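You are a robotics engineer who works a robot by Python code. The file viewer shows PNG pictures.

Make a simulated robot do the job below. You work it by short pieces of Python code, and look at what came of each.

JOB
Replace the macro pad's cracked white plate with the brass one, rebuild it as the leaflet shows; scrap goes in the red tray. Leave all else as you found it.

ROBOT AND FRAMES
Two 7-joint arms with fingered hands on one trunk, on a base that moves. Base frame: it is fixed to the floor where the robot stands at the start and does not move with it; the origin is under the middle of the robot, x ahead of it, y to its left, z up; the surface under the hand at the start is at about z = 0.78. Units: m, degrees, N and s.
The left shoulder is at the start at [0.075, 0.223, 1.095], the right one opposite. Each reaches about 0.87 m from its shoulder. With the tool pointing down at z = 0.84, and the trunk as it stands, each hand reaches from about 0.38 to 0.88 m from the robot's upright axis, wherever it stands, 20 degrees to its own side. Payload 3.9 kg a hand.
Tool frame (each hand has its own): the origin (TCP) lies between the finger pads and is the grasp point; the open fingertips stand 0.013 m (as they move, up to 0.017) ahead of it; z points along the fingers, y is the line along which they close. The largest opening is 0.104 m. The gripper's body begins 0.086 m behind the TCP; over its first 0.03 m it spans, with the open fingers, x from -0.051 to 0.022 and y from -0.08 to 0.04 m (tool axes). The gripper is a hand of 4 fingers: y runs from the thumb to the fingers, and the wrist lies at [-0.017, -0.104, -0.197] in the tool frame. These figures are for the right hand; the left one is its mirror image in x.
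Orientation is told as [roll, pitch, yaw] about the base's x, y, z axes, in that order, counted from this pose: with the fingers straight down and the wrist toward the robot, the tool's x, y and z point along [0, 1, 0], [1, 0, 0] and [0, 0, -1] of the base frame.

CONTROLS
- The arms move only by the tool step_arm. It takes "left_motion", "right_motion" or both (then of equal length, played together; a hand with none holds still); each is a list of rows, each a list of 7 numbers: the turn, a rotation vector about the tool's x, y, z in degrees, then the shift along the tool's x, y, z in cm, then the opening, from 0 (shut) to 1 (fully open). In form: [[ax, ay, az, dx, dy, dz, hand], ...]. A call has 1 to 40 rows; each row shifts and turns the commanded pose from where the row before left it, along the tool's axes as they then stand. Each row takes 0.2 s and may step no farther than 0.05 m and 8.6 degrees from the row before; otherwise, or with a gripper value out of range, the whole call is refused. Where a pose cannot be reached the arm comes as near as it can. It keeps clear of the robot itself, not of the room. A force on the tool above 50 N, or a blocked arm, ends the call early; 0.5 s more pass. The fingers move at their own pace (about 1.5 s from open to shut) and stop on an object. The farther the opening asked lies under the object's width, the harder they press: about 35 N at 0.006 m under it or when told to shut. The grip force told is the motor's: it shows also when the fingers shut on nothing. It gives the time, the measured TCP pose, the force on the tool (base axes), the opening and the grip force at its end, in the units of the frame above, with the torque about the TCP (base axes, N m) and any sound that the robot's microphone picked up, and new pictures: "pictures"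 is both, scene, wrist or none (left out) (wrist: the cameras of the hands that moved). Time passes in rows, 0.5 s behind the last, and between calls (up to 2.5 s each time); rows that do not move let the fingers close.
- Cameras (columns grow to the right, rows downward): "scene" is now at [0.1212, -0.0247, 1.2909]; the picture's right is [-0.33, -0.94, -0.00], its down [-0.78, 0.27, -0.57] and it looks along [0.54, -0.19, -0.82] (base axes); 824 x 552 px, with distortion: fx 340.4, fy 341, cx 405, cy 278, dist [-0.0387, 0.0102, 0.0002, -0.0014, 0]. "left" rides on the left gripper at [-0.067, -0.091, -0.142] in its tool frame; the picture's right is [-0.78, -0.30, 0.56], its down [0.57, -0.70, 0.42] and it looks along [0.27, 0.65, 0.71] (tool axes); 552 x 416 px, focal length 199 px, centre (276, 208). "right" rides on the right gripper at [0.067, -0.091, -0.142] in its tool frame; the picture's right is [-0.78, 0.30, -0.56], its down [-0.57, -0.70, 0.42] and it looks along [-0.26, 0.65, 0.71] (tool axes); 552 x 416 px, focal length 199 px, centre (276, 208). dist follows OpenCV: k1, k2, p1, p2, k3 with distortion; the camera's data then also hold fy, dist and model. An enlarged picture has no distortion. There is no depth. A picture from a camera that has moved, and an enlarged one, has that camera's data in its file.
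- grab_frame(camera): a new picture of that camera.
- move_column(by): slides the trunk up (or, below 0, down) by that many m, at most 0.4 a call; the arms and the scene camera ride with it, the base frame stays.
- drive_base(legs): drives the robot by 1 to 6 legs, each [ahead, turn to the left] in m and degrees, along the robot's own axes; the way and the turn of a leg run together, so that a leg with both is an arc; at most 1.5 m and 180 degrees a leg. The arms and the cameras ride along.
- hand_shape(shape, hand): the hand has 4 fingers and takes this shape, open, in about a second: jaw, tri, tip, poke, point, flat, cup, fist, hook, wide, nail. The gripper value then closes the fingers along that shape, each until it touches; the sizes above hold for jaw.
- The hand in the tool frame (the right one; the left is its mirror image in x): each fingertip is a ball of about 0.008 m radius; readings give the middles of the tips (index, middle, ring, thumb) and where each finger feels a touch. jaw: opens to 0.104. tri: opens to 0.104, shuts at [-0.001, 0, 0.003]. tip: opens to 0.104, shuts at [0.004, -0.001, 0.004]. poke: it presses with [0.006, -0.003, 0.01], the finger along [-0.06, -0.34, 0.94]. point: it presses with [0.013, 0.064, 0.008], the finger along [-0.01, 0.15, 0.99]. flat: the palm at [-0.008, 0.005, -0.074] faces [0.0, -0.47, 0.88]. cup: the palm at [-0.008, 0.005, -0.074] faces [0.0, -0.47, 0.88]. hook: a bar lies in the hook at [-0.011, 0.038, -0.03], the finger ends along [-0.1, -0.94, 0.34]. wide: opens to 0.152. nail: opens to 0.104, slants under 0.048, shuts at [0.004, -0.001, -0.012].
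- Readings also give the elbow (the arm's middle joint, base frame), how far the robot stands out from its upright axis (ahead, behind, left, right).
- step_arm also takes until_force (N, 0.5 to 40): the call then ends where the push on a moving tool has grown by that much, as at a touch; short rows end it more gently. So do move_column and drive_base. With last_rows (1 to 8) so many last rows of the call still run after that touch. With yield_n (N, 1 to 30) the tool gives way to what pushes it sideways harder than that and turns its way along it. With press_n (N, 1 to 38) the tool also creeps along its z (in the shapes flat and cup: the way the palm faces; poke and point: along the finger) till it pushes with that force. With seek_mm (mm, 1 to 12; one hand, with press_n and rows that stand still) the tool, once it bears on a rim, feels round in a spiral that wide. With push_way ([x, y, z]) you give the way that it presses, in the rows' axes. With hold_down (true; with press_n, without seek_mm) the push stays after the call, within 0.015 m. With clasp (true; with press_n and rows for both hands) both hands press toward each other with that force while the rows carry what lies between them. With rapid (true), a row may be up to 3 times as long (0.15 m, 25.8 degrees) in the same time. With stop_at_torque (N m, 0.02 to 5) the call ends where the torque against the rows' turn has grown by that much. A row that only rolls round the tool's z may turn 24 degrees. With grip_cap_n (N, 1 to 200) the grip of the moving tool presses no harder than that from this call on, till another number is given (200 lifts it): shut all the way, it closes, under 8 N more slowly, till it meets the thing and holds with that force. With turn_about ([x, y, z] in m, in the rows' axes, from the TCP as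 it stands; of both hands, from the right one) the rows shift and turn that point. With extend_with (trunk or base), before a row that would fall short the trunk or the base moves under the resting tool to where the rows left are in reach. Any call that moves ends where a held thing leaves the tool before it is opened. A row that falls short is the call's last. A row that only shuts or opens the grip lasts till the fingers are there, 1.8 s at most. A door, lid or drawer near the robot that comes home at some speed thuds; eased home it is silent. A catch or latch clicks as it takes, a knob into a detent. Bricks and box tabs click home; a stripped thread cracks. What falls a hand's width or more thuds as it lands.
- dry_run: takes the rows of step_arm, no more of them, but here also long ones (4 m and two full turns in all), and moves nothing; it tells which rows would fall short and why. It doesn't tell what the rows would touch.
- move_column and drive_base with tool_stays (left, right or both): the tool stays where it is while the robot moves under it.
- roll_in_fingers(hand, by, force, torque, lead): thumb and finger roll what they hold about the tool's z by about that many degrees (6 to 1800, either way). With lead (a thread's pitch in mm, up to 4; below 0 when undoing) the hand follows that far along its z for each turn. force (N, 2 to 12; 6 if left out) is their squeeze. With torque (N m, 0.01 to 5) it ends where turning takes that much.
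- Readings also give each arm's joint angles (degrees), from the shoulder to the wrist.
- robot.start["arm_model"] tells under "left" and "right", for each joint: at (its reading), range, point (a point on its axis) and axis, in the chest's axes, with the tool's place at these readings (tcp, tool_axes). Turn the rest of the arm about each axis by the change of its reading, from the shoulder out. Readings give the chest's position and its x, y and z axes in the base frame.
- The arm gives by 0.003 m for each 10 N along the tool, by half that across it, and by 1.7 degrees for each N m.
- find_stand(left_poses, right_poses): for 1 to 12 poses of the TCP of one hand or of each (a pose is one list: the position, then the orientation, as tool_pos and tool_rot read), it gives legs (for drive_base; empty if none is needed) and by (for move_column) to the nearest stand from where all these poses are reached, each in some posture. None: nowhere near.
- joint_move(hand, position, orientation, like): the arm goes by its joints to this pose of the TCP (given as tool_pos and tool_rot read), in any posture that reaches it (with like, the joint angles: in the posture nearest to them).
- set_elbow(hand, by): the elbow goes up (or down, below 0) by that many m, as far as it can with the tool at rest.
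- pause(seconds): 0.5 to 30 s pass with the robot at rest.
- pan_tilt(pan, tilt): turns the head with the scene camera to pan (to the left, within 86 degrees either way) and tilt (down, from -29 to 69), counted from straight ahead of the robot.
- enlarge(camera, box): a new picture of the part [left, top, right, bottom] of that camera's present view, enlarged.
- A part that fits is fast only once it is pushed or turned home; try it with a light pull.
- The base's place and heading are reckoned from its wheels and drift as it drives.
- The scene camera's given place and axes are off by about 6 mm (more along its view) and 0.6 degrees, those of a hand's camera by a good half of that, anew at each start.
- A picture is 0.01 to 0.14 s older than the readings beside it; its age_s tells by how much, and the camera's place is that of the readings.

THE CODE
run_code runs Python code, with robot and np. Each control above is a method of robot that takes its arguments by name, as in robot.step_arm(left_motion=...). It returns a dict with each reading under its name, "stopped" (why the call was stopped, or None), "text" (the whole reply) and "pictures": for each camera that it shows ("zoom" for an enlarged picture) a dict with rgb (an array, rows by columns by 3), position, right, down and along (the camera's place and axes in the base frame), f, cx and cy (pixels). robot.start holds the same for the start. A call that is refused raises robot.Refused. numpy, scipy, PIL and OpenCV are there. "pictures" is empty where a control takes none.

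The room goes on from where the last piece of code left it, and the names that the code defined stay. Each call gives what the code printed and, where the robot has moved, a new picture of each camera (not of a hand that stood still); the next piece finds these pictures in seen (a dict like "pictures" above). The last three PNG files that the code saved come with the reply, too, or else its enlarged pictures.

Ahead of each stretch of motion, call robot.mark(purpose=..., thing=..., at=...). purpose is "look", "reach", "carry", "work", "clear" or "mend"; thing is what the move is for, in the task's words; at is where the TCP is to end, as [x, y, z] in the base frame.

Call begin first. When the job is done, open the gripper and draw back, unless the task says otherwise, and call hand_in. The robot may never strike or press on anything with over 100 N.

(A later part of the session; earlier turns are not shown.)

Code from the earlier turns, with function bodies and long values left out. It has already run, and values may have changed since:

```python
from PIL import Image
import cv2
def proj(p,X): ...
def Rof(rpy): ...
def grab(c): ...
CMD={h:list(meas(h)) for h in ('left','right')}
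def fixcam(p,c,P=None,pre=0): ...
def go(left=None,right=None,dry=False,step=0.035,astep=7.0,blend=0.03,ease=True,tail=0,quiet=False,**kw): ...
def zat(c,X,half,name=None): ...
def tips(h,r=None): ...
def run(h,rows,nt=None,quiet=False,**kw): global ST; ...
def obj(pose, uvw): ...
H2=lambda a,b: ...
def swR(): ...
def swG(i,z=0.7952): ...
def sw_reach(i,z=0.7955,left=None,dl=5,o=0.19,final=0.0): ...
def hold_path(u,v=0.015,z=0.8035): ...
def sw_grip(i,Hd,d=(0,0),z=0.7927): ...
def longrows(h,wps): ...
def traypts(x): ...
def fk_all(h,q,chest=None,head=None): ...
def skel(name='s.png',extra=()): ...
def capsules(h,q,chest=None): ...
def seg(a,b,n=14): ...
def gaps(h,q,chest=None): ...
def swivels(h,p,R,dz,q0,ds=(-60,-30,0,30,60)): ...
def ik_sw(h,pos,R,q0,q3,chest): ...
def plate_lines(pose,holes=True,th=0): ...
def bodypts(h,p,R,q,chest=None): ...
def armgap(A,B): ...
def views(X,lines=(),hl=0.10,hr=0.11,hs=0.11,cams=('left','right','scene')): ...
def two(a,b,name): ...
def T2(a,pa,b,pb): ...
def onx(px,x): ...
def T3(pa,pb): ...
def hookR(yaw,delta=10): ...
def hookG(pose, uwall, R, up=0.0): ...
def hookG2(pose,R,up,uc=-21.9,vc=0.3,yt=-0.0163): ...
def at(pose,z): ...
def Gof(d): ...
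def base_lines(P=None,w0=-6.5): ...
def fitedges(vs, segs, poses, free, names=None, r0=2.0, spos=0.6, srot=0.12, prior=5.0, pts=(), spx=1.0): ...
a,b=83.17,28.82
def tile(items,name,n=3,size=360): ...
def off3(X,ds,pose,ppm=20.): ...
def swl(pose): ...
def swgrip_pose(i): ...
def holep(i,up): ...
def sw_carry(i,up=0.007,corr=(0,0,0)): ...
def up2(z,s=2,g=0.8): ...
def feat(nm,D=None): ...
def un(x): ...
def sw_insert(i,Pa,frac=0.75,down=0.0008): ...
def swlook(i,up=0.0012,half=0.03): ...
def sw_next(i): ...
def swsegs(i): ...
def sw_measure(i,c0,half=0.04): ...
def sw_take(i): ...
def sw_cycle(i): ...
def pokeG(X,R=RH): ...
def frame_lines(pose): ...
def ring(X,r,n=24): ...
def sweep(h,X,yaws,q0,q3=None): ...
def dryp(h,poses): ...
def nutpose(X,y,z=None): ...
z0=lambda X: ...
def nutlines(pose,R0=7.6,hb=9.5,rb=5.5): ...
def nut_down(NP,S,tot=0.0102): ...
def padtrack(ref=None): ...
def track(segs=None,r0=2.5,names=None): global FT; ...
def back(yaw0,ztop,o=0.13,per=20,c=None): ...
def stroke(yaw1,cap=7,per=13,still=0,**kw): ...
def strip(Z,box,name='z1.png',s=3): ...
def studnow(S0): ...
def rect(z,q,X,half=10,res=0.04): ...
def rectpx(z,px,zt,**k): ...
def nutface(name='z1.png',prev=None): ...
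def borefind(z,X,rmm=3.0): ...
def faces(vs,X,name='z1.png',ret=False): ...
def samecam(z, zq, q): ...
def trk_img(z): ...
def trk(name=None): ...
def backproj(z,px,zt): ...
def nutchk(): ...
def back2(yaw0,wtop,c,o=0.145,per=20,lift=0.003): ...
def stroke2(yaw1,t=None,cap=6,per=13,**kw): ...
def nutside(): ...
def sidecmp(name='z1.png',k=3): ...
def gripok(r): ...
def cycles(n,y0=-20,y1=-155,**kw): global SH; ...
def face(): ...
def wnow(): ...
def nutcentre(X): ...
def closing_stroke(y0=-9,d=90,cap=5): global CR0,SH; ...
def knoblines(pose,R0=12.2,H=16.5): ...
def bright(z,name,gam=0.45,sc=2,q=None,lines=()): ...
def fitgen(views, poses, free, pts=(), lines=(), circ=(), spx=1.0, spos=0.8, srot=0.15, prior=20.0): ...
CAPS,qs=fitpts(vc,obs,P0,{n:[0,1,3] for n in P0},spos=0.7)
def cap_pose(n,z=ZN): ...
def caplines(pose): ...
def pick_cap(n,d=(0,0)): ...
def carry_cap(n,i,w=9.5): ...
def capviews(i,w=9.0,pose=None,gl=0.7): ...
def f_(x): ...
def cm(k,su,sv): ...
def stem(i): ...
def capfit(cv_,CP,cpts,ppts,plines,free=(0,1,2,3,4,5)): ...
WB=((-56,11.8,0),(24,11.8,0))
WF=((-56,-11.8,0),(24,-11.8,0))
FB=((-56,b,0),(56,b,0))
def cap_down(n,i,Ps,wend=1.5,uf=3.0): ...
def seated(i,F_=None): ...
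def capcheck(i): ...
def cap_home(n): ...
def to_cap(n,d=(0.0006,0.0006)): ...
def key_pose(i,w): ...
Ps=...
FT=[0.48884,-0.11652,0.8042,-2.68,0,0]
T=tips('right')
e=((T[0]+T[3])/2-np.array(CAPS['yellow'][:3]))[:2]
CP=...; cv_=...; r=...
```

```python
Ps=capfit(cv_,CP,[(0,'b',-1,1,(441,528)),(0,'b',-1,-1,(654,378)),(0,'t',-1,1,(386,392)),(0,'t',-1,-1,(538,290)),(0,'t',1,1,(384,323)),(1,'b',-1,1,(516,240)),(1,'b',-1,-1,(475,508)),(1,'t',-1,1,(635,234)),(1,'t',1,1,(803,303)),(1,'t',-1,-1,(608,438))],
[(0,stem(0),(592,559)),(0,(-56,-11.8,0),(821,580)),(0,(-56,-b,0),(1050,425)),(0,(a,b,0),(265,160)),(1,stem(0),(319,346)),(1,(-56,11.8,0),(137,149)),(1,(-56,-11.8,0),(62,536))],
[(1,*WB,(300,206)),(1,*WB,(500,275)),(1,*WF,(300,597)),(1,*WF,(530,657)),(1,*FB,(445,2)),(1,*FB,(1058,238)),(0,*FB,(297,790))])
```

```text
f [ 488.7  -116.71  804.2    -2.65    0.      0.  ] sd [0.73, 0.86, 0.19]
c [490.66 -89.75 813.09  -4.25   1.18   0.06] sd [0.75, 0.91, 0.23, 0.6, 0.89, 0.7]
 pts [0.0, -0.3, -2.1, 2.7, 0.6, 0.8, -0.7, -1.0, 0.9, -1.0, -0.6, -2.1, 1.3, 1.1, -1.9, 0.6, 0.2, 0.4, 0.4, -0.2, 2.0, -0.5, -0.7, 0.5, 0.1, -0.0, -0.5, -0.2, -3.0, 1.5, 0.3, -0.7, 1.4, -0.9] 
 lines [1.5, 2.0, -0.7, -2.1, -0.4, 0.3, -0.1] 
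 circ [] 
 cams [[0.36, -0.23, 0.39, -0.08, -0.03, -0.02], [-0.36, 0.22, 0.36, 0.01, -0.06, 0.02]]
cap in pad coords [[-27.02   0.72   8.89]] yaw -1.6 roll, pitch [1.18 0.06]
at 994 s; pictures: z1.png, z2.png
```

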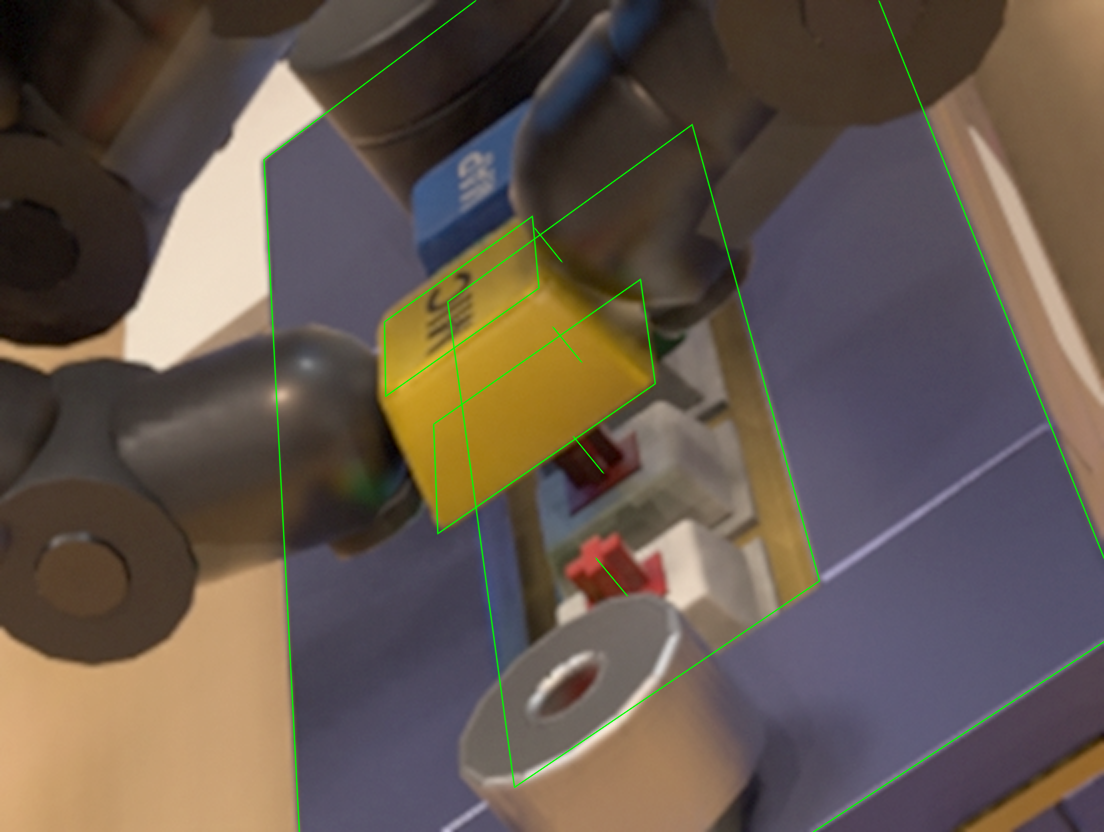

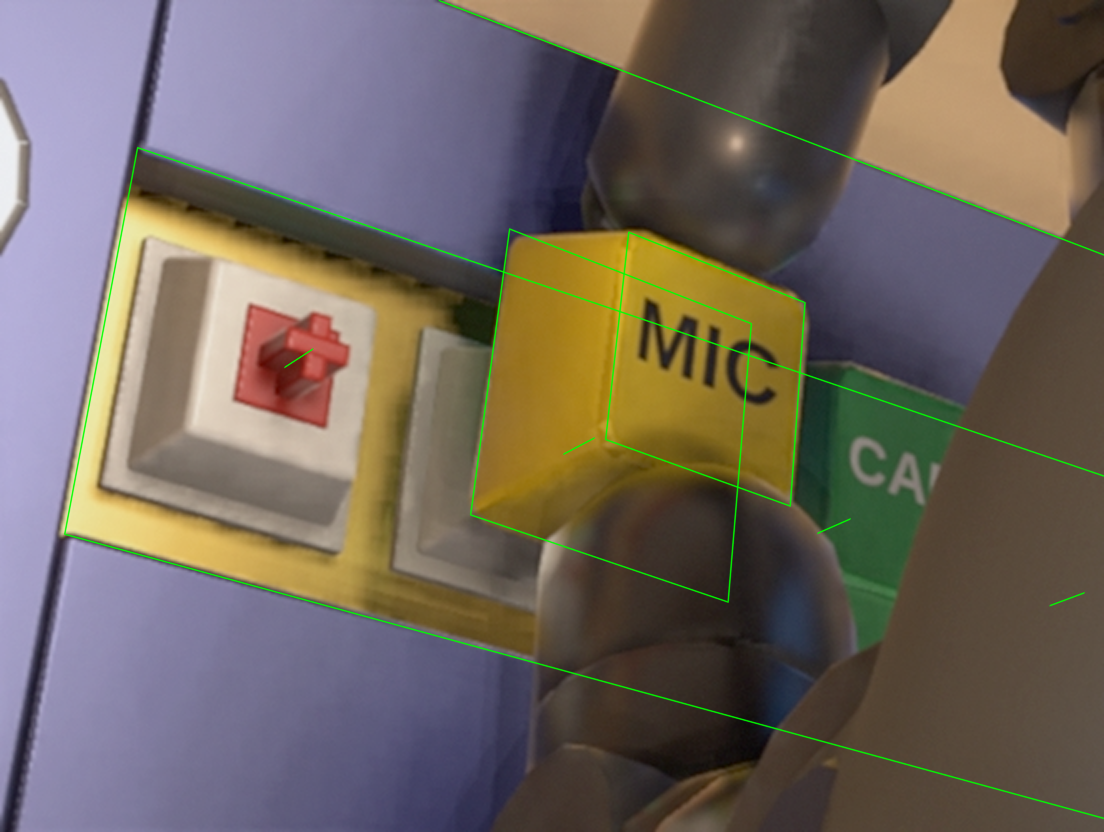

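```python
r=cap_down('yellow',1,Ps,wend=1.3)
if r.get('heard')=='snap': r=cap_home('yellow')
cv_=capcheck(1)
```

```text
t=996.2 stopped=None
 right: pos [0.4921, -0.0947, 0.8023] rot [-0.5, -0.1, -17.0] F [1.5, 0.2, 1.2] T [0.02, -0.02, -0.04] w 0.0112 gf 7.4 tips [0.008, 0.0104, -0.011] [-0.0002, -0.0159, -0.0132]
 extra {'right_touch': [[0.0028, 0.0059, -0.0045], None, None, [0.005, -0.0126, -0.006]], 'heard': 'snap'}
bottom w about 1.05
t=997.0 stopped=None
 right: pos [0.4922, -0.094, 0.8032] rot [-0.5, -0.1, -17.0] F [-0.1, -1.8, 6.9] T [0.06, 0.02, 0.03] w 0.0113 gf 7.3 tips [0.008, 0.0104, -0.011] [-0.0002, -0.0159, -0.0132]
 extra {'left_mean force': [0.04, -0.14, 0.12], 'right_mean force': [0.51, -0.43, 3.56], 'right_touch': [[0.0035, 0.0053, -0.0047], None, None, [0.0052, -0.0114, -0.0061]]}
t=998.2 stopped=None
 right: pos [0.4924, -0.0944, 0.8038] rot [-0.7, -0.2, -16.9] F [-0.2, 0.9, -1.5] T [-0.02, 0.0, 0.01] w 0.0105 gf 6.9 tips [0.008, 0.0104, -0.011] [-0.0002, -0.0159, -0.0132]
 extra {'left_mean force': [-0.1, 0.42, -0.05], 'right_mean force': [0.24, 0.35, -0.18], 'right_touch': [[0.0029, 0.0066, -0.0048], None, None, [0.004, -0.011, -0.0062]]}
z 0.8023 0.8032 0.8038
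at 998 s; pictures: scene, right, z1.png, z2.png
```

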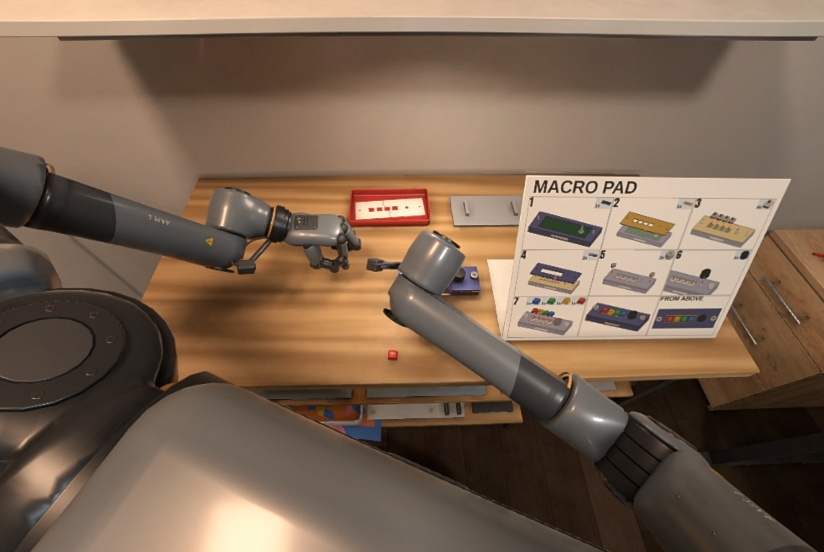

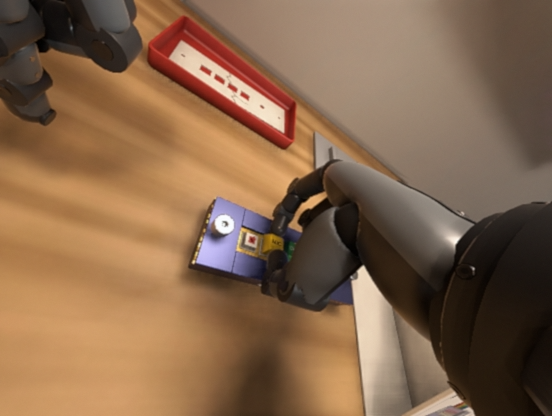

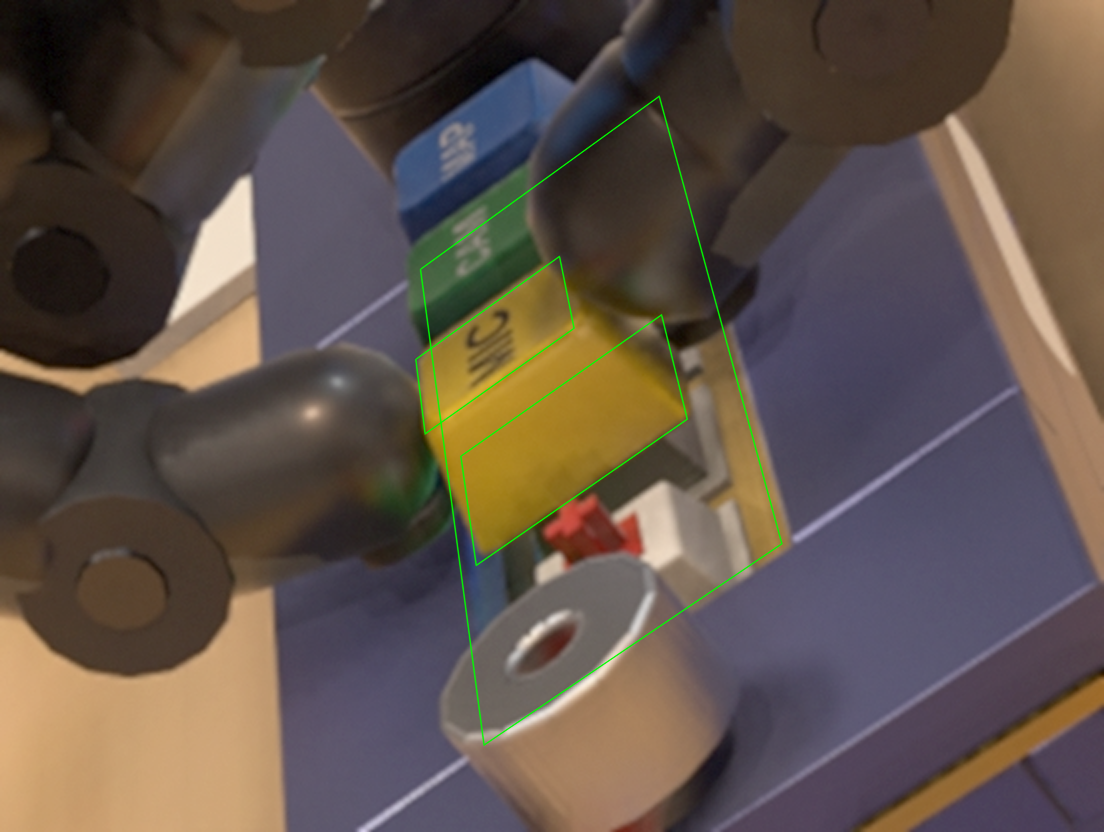

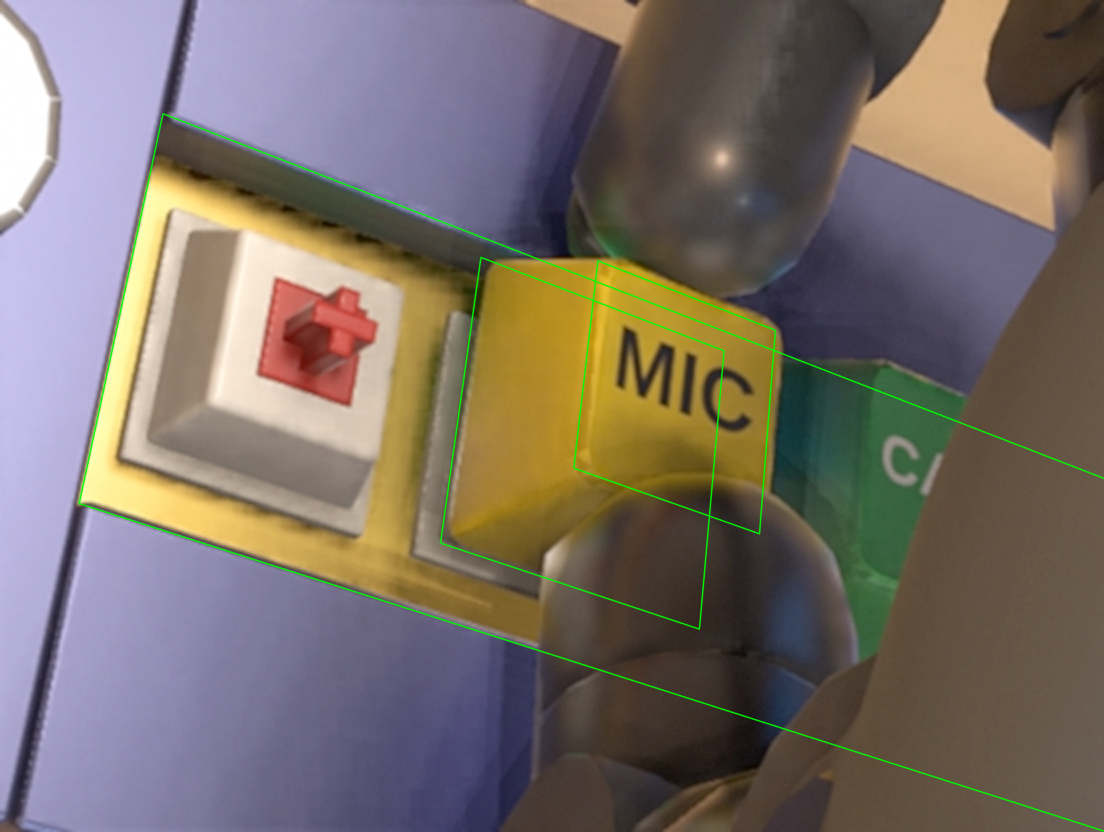

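```python
r=to_cap('red',(0.0,0.0003))
T=tips('right');e=((T[0]+T[3])/2-np.array(CAPS['red'][:3]))[:2]
if np.abs(e).max()<0.0025:
    r=pick_cap('red',(0.0,0.0003))
    if 0.008<r['right_gripper_width']<0.016:
        r=carry_cap('red',0,9.5);cv_,CP=capviews(0)
```

```text
t=999.7 stop=None F=[-0.16, 0.29, -0.21] T=[0.03, 0.01, -0.01] w=0.026 gf=0.2 yaw=-17.0 
t=1002.6 stopped=None
 right: pos [0.3405, -0.0204, 0.782] rot [-0.3, 0.0, -28.0] F [-0.5, 0.0, 0.2] T [-0.02, 0.01, 0.0] w 0.0268 gf 0.0 tips [0.0094, 0.0208, -0.0118] [0.0, -0.0219, -0.0131]
  right cmd-aim [-0.  -0.3  0.4] cam-cmd [-0.7  0.6  0.2] read-cmd [ 0.1 -0.1  1.6] rot cam-cmd [-0.23  0.15  0.01]
tips mid - cap [ 1.2  0.  13.6]
t=1003.4 stop=None F=[-0.7, -1.5, 3.1] T=[0.0, 0.02, -0.01] w=0.0275 gf=0.0 yaw=-28.1 
t=1004.9 stopped=None
 right: pos [0.341, -0.0187, 0.7759] rot [-0.1, -0.1, -28.1] F [0.3, -0.5, 3.1] T [0.01, 0.02, -0.01] w 0.0135 gf 5.5 tips [0.0087, 0.0111, -0.0117] [0.0005, -0.0179, -0.0138]
 extra {'left_mean force': [-0.22, 0.24, 0.17], 'right_mean force': [0.54, -0.22, 3.11], 'right_touch': [[0.0046, 0.0071, -0.0059], None, None, [0.0065, -0.0126, -0.0058]]}
t=1005.7 stop=None F=[0.6, 0.1, 0.0] T=[-0.01, -0.01, -0.03] w=0.012 gf=7.2 yaw=-28.1 
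t=1008.8 stopped=None
 right: pos [0.4927, -0.0731, 0.8116] rot [0.0, -0.4, -18.8] F [0.4, -0.2, -0.1] T [0.01, 0.02, 0.03] w 0.0107 gf 6.8 tips [0.0087, 0.0111, -0.0117] [-0.0001, -0.0173, -0.0135]
 extra {'right_touch': [[0.0047, 0.0052, -0.0064], None, None, [0.0, -0.0113, -0.0058]]}
  right cmd-aim [0.4 0.5 0. ] cam-cmd [-0.1 -0.8  2.1] read-cmd [-0.3  1.4  1.9] rot cam-cmd [-0.15 -0.12 -0.09]
at 1009 s; pictures: scene, right, z1.png, z2.png
```

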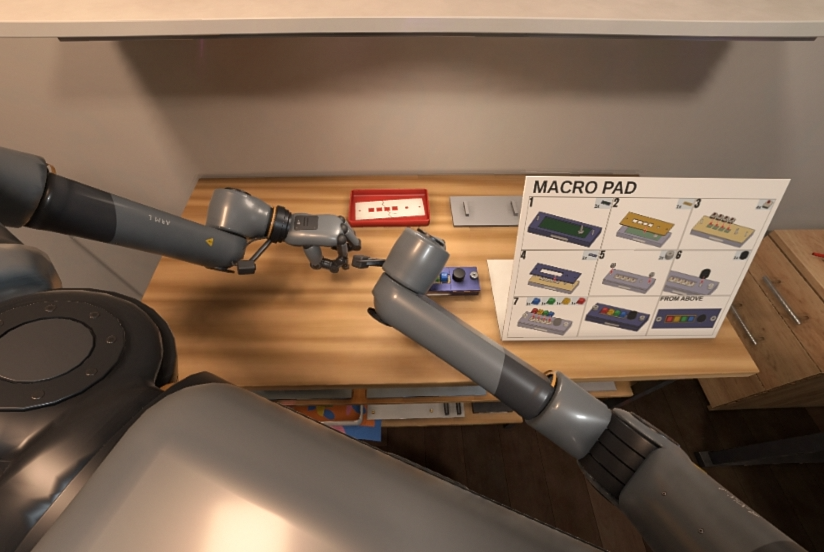

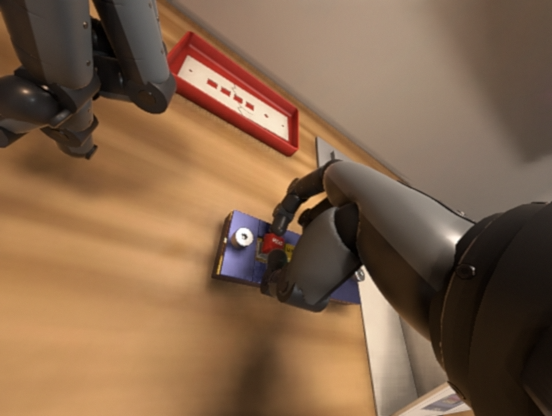

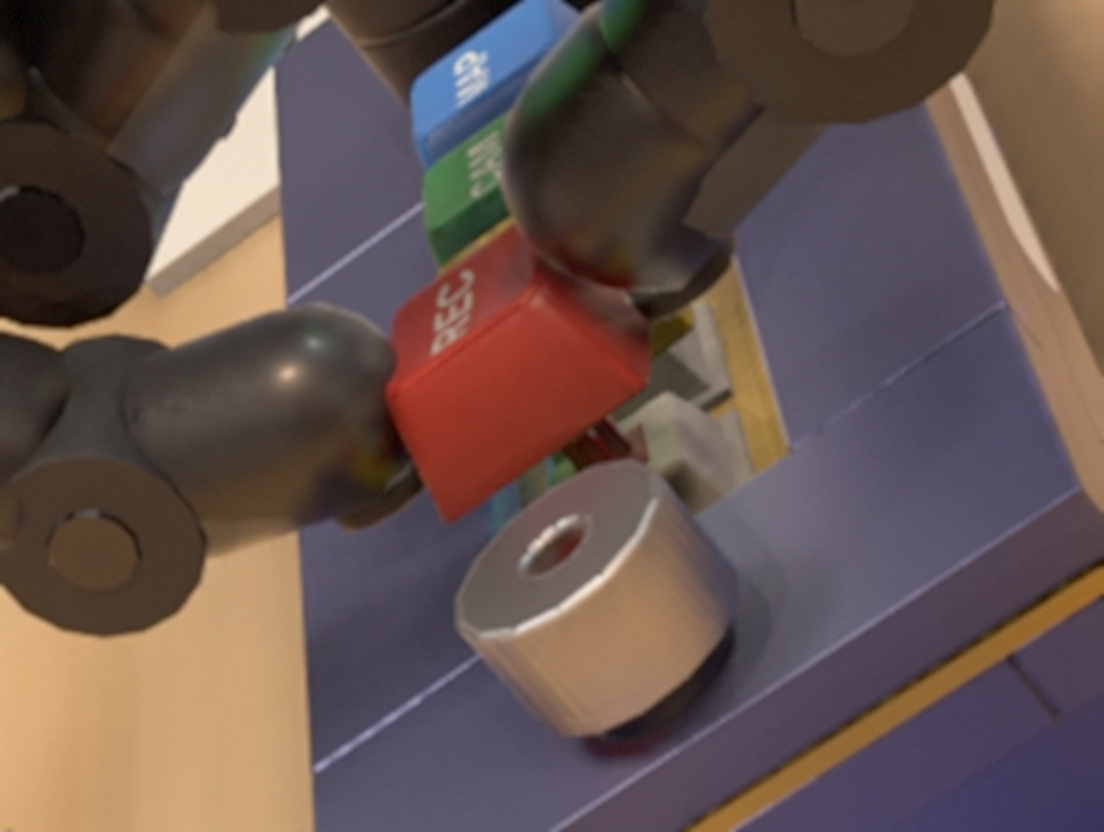

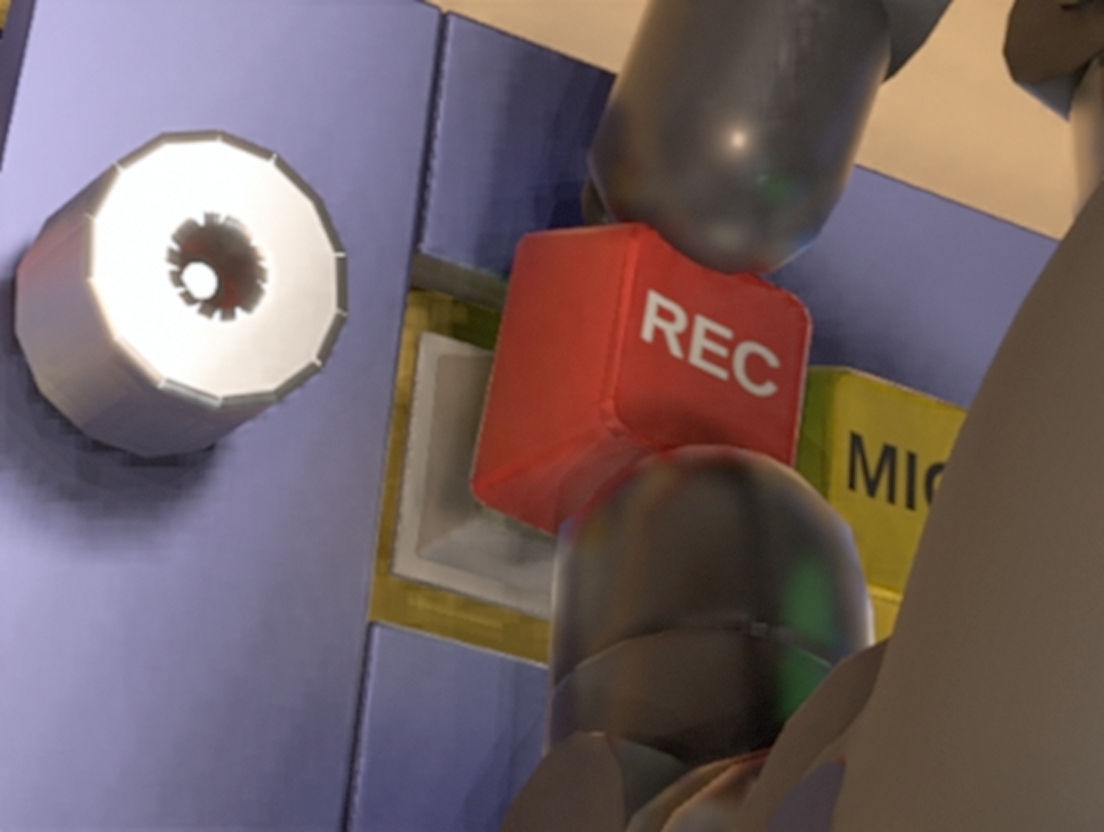

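```python
Ps=capfit(cv_,CP,[(0,'b',-1,1,(448,522)),(0,'b',-1,-1,(648,384)),(0,'t',-1,1,(393,391)),(0,'t',-1,-1,(532,291)),(0,'t',1,1,(393,319)),(1,'b',-1,1,(523,237)),(1,'b',-1,-1,(473,492)),(1,'t',-1,1,(642,226)),(1,'t',1,1,(808,309)),(1,'t',-1,-1,(608,419))],
[(0,(-56,-11.8,0),(790,447)),(0,(-56,-b,0),(1006,302)),(0,(-56,b,0),(314,769)),(0,(24.2,b,0),(288,302)),(0,(-a,-b,0),(1080,486)),(0,(-73.9,0.4,12.2),(556,545)),(1,(-56,11.8,0),(416,251)),(1,(-56,-11.8,0),(370,620)),(1,(-56,b,0),(443,12)),(1,(-73.9,0.4,12.2),(218,267))],
[(1,*WB,(500,280)),(1,*WF,(545,665)),(1,*FB,(612,73)),(1,*FB,(1058,241)),(1,(-56,-b,0),(-56,0,0),(344,826))])
```

```text
f [ 488.67 -116.75  804.2    -2.7     0.      0.  ] sd [0.74, 0.83, 0.19]
c [491.81 -71.07 813.07  -8.46   1.29   2.66] sd [0.75, 0.87, 0.23, 0.61, 0.99, 0.65]
 pts [-0.4, -0.3, -1.5, -0.0, -0.9, 1.3, 0.2, 0.6, 3.5, -3.5, -0.0, -1.6, 1.7, 1.1, -2.1, 0.8, -0.9, 0.0, 0.5, -0.0, 0.5, -0.1, -0.5, -0.0, -0.3, 0.5, 0.0, -0.0, -0.1, 0.4, 1.1, -0.6, 0.0, -1.6, -0.1, 0.6, 1.3, -1.1, -0.6, 0.5] 
 lines [1.9, -1.7, 0.1, -0.3, -0.2] 
 circ [] 
 cams [[0.51, -0.09, 0.25, -0.01, -0.03, -0.05], [-0.51, 0.09, 0.88, 0.02, -0.11, 0.05]]
cap in pad coords [[-45.79   0.99   8.87]] yaw -5.76 roll, pitch [1.29 2.66]
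at 1009 s; pictures: z1.png, z2.png
```

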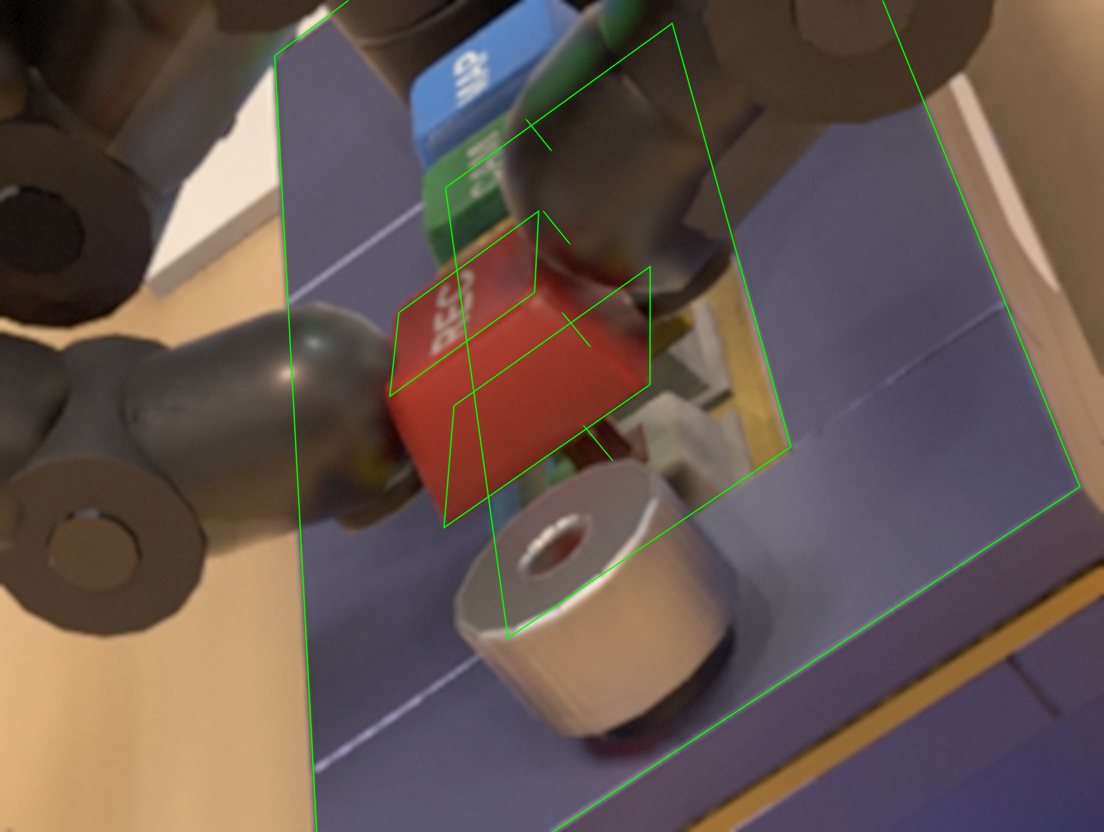

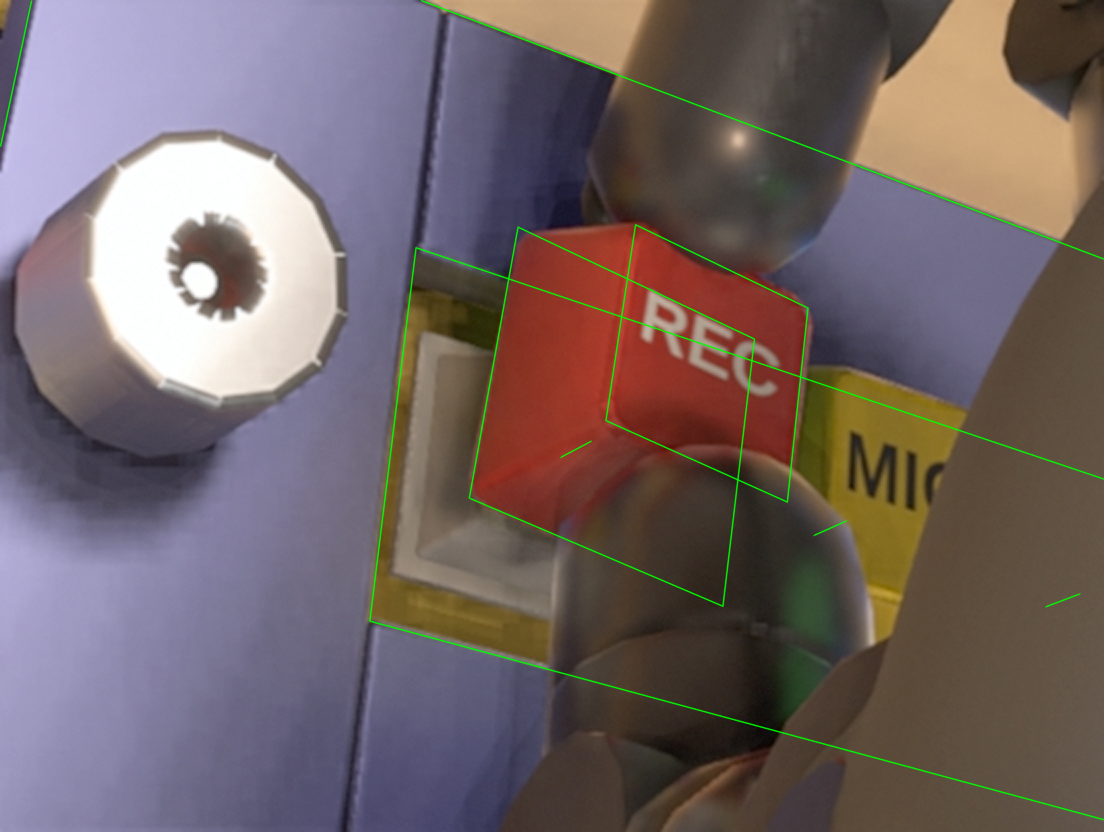

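```python
r=cap_down('red',0,Ps,wend=1.3)
if r.get('heard')=='snap': r=cap_home('red')
cv_=capcheck(0)
```

```text
t=1011.3 stopped=stopped in row 9 (right hand): the force on the tool changed by as much as was asked; the commanded pose now lies on the row's line, as far along as the tool got
 right: pos [0.4936, -0.0763, 0.8033] rot [-0.3, -2.2, -12.9] F [0.6, 0.1, 1.2] T [0.03, -0.01, -0.04] w 0.0108 gf 7.0 tips [0.0074, 0.0102, -0.0118] [-0.0001, -0.0173, -0.0135]
 extra {'right_touch': [[0.0053, 0.0054, -0.0058], None, None, [0.0019, -0.0115, -0.0057]], 'heard': 'snap', 'stopped in row 9 (right hand)': "the force on the tool changed by as much as was asked; the commanded pose now lies on the row's line, as far along as the tool got"}
bottom w about 2.86
t=1012.1 stopped=None
 right: pos [0.4934, -0.0762, 0.8031] rot [-0.2, -2.4, -13.0] F [2.0, -0.9, 5.0] T [-0.02, 0.02, -0.02] w 0.011 gf 7.0 tips [0.008, 0.0115, -0.0115] [-0.0001, -0.0173, -0.0135]
 extra {'left_mean force': [0.06, -0.14, -0.12], 'right_mean force': [1.45, -0.94, 3.04], 'right_touch': [[0.0056, 0.0057, -0.0065], None, None, [0.0021, -0.0106, -0.0064]]}
t=1013.3 stopped=None
 right: pos [0.4932, -0.075, 0.8076] rot [-0.3, -2.1, -13.0] F [-0.9, 0.0, 0.7] T [0.01, 0.03, -0.04] w 0.0086 gf 6.8 tips [0.0078, 0.0095, -0.0108] [0.0008, -0.0158, -0.0127]
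 extra {'left_mean force': [-0.09, 0.0, -0.11], 'right_mean force': [0.38, -0.65, 0.13], 'right_touch': [[0.004, 0.0055, -0.005], None, None, [0.0028, -0.0107, -0.0053]]}
z 0.8033 0.8031 0.8076
at 1013 s; pictures: scene, right, z1.png, z2.png
```

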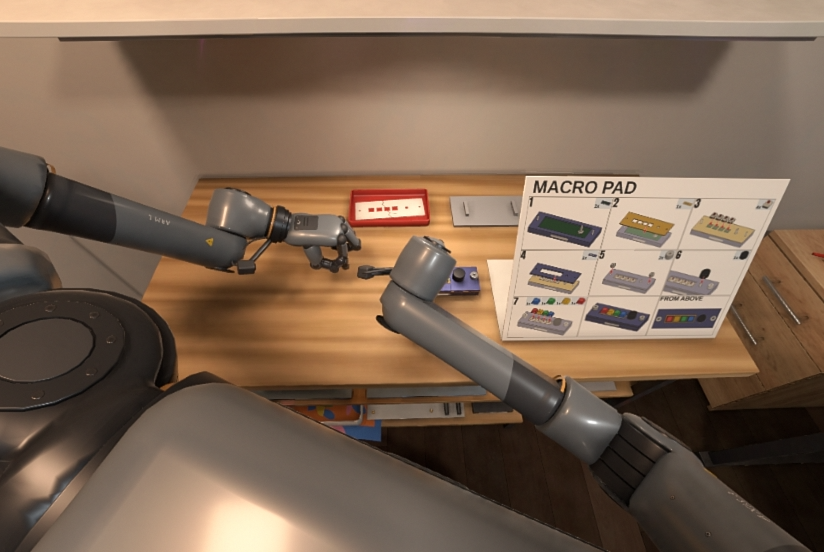

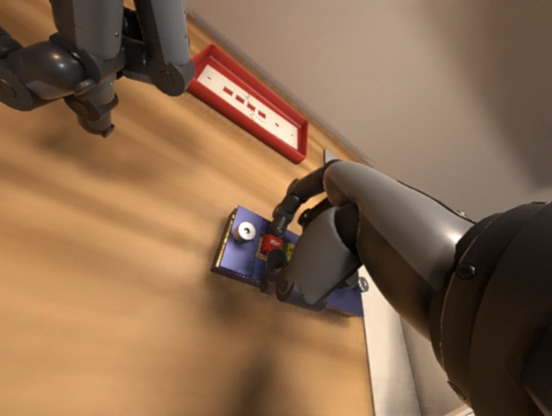

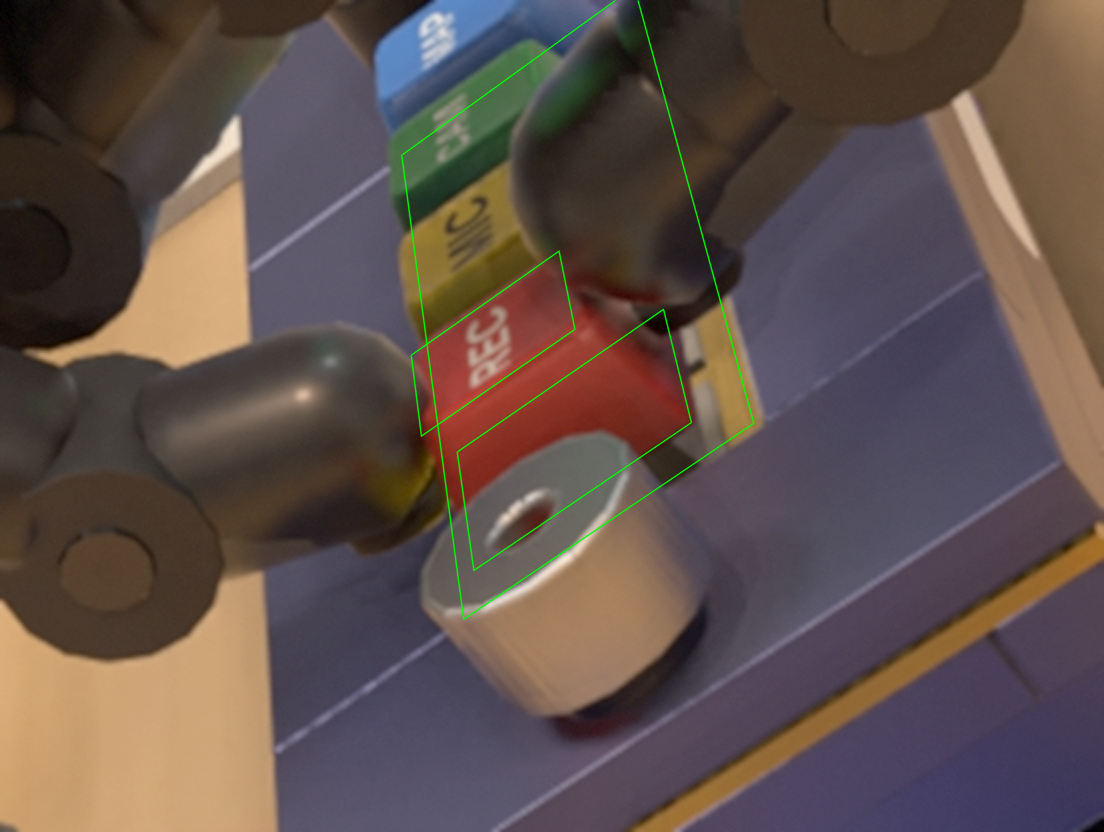

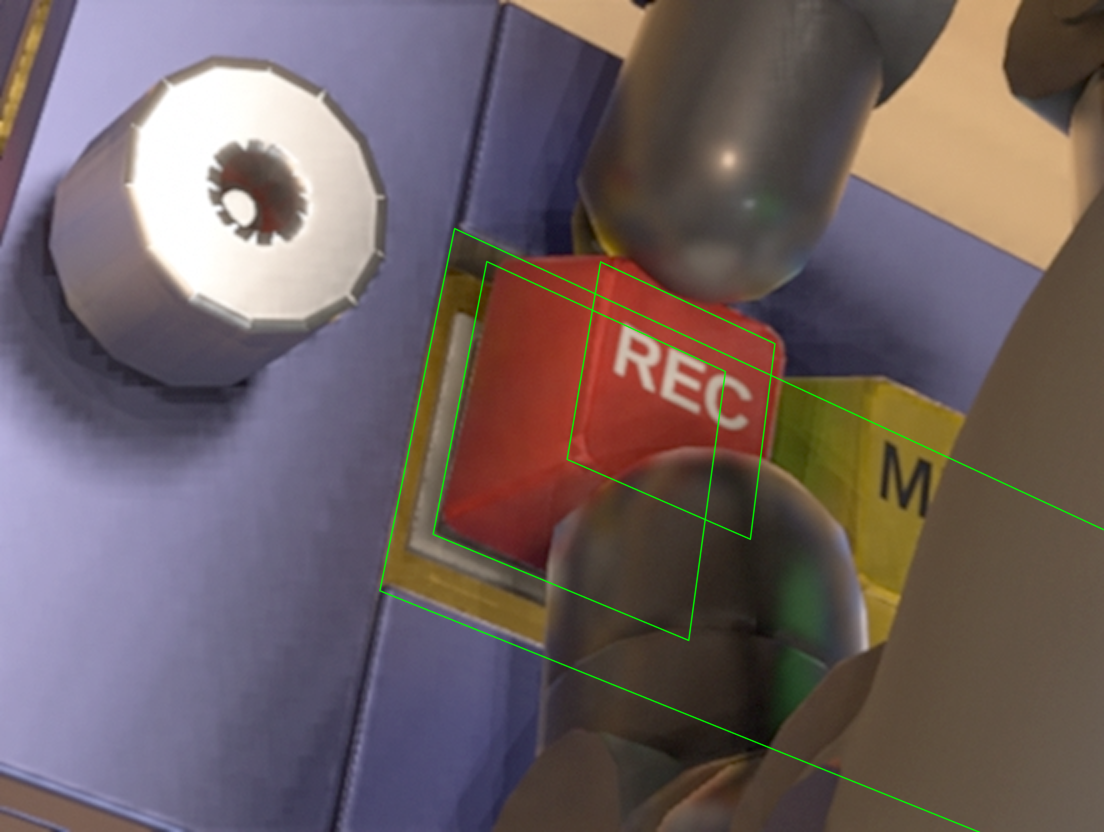

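```python
p,R=CMD['right'];PE=np.array([0.345,-0.09,0.875]);RE=Rof([0,0,-18])
print(dryp('right',[(p+[0,0,0.022],R),(PE,RE)]))
robot.mark(purpose='clear',thing='macro pad',at=PE.tolist())
r=run('right',[[0,0,0,0,0,0,0.25]],quiet=True)
r=go(right=[(p+[0,0,0.024],R,0.27),(np.array([0.44,-0.08,0.86]),RE,0.55),(PE,RE,1.0)],step=0.025,blend=0.015,tail=1)
C=np.array([0.489,-0.1165,0.808]);vs=views(C,[],0.085,0.11,0.10)
```

```text
every row is in reach
t=1014.8 stop=None F=[-0.01, -0.15, 0.35] T=[-0.04, -0.01, 0.03] w=0.0267 gf=0.0 yaw=-13.0 
t=1017.3 stopped=None
 right: pos [0.3461, -0.09, 0.8744] rot [0.0, 0.1, -17.9] F [-0.6, -0.8, -0.1] T [-0.03, 0.03, -0.01] w 0.0977 gf 0.1 tips [0.0117, 0.0557, 0.0045] [-0.0001, -0.0599, 0.0003]
  right cmd-aim [ 0.4  0.1 -0.5] cam-cmd [-0.3 -0.3 -0.2] read-cmd [ 0.7 -0.1 -0.1] rot cam-cmd [ 0.08  0.23 -0.07]
at 1017 s; pictures: scene, right, z1.png, z2.png, z3.png
```

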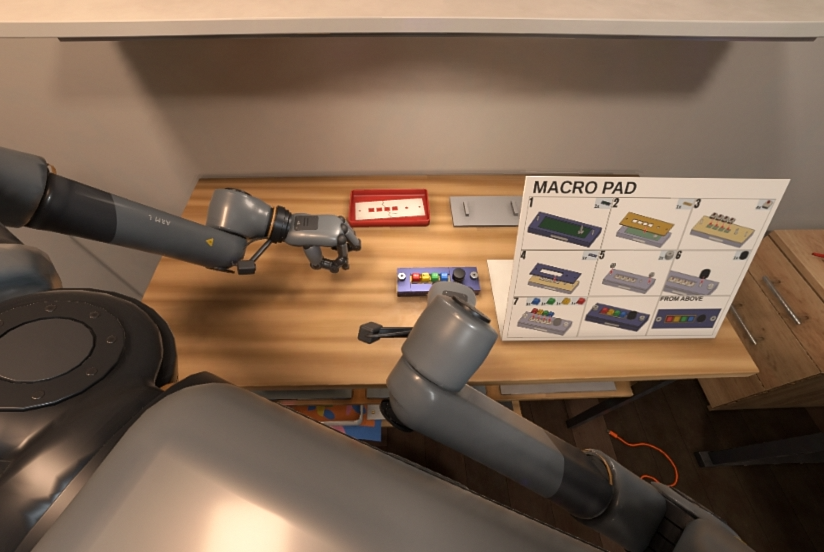

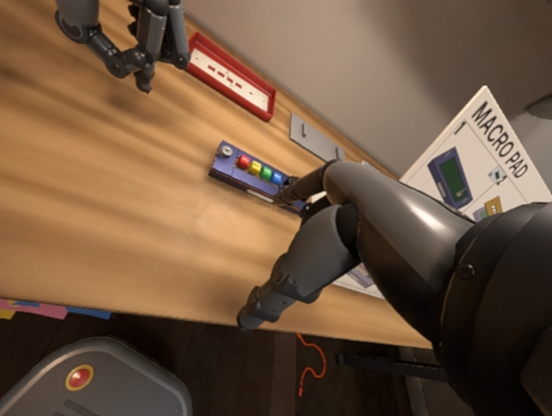

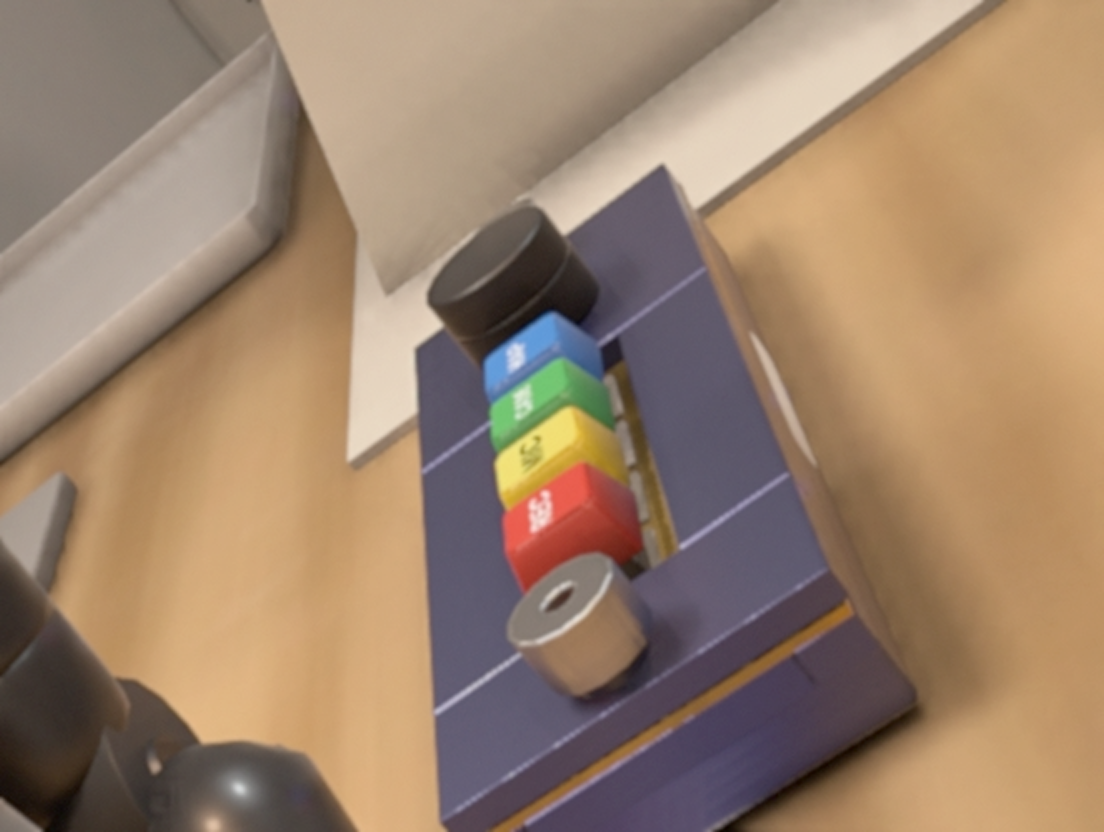

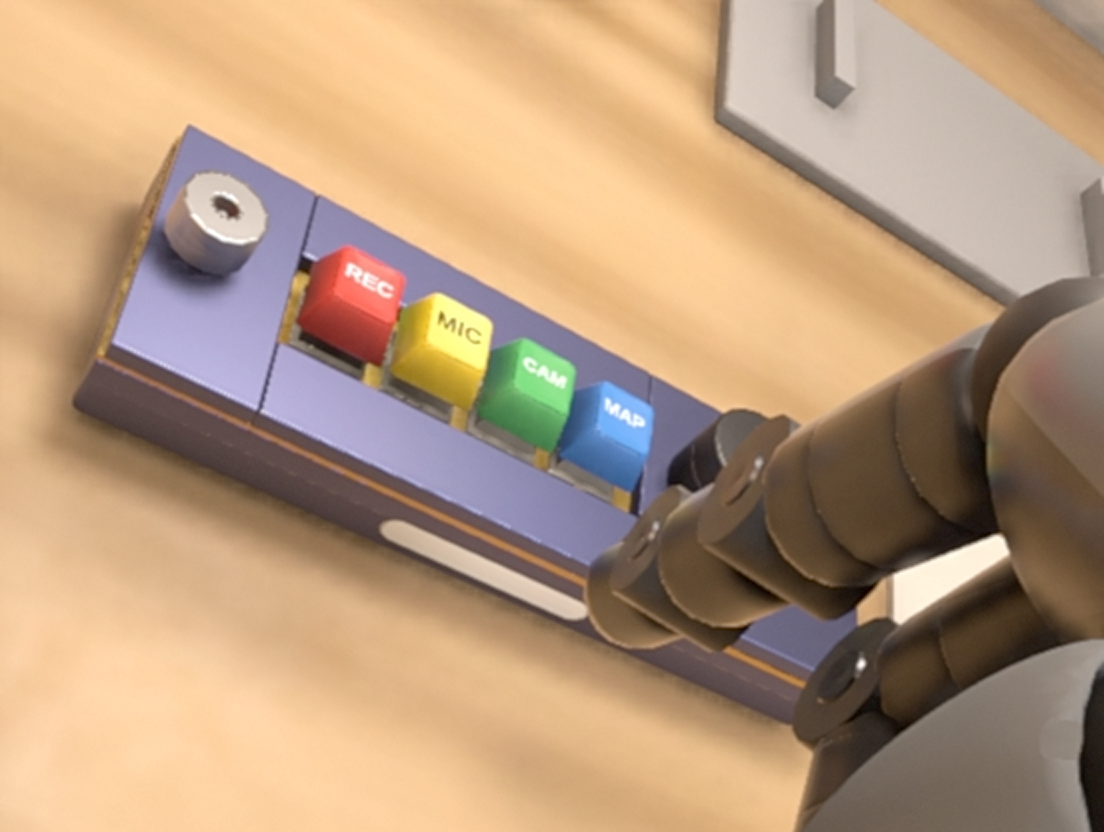

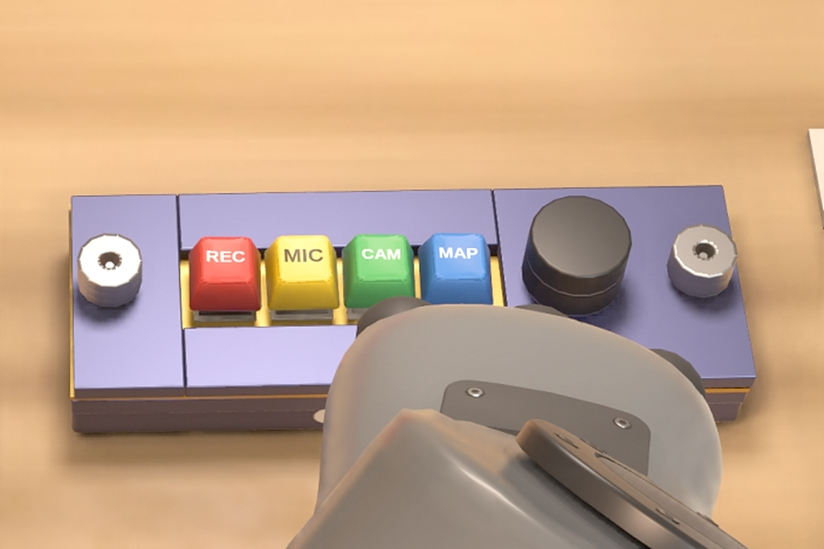

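```python
NLf=obj(FT,np.array([-73.9,0.4,12.2])/1000)[0];NRf=obj(FT,np.array([72.5,0.2,12.2])/1000)[0]
A,_=faces([zat('scene',NLf,0.025)],NLf,'t.png');B,_=faces([zat('scene',NRf,0.025)],NRf,'t.png')
z=zat('scene',np.array([0.67,-0.03,0.79]),0.12);T_=cv2.resize(z['rgb'],(752,501))
Image.fromarray(np.hstack([A,B,T_])).save('z1.png')
Image.fromarray(robot.start['pictures']['scene']['rgb']).save('z2.png')
def topview(p,zt=0.78,res=0.0012):
    q=fixcam(p,'scene');xs=np.arange(0.85,0.22,-res);ys=np.arange(0.5,-0.8,-res);YY,XX=np.meshgrid(ys,xs)
    uv=proj(q,np.stack([XX,YY,np.full_like(XX,zt)],-1).reshape(-1,3)).astype(np.float32).reshape(len(xs),len(ys),2)-0.5
    return cv2.remap(p['rgb'],uv[...,0],uv[...,1],cv2.INTER_CUBIC)
Image.fromarray(np.vstack([topview(robot.start['pictures']['scene']),topview(grab('scene'))])).save('z3.png')
```

```text
scene [493.2 -42.8 816.4] 1.11
scene [ 485.6 -188.5  816.4] 1.04
at 1017 s; pictures: z1.png, z2.png, z3.png
```

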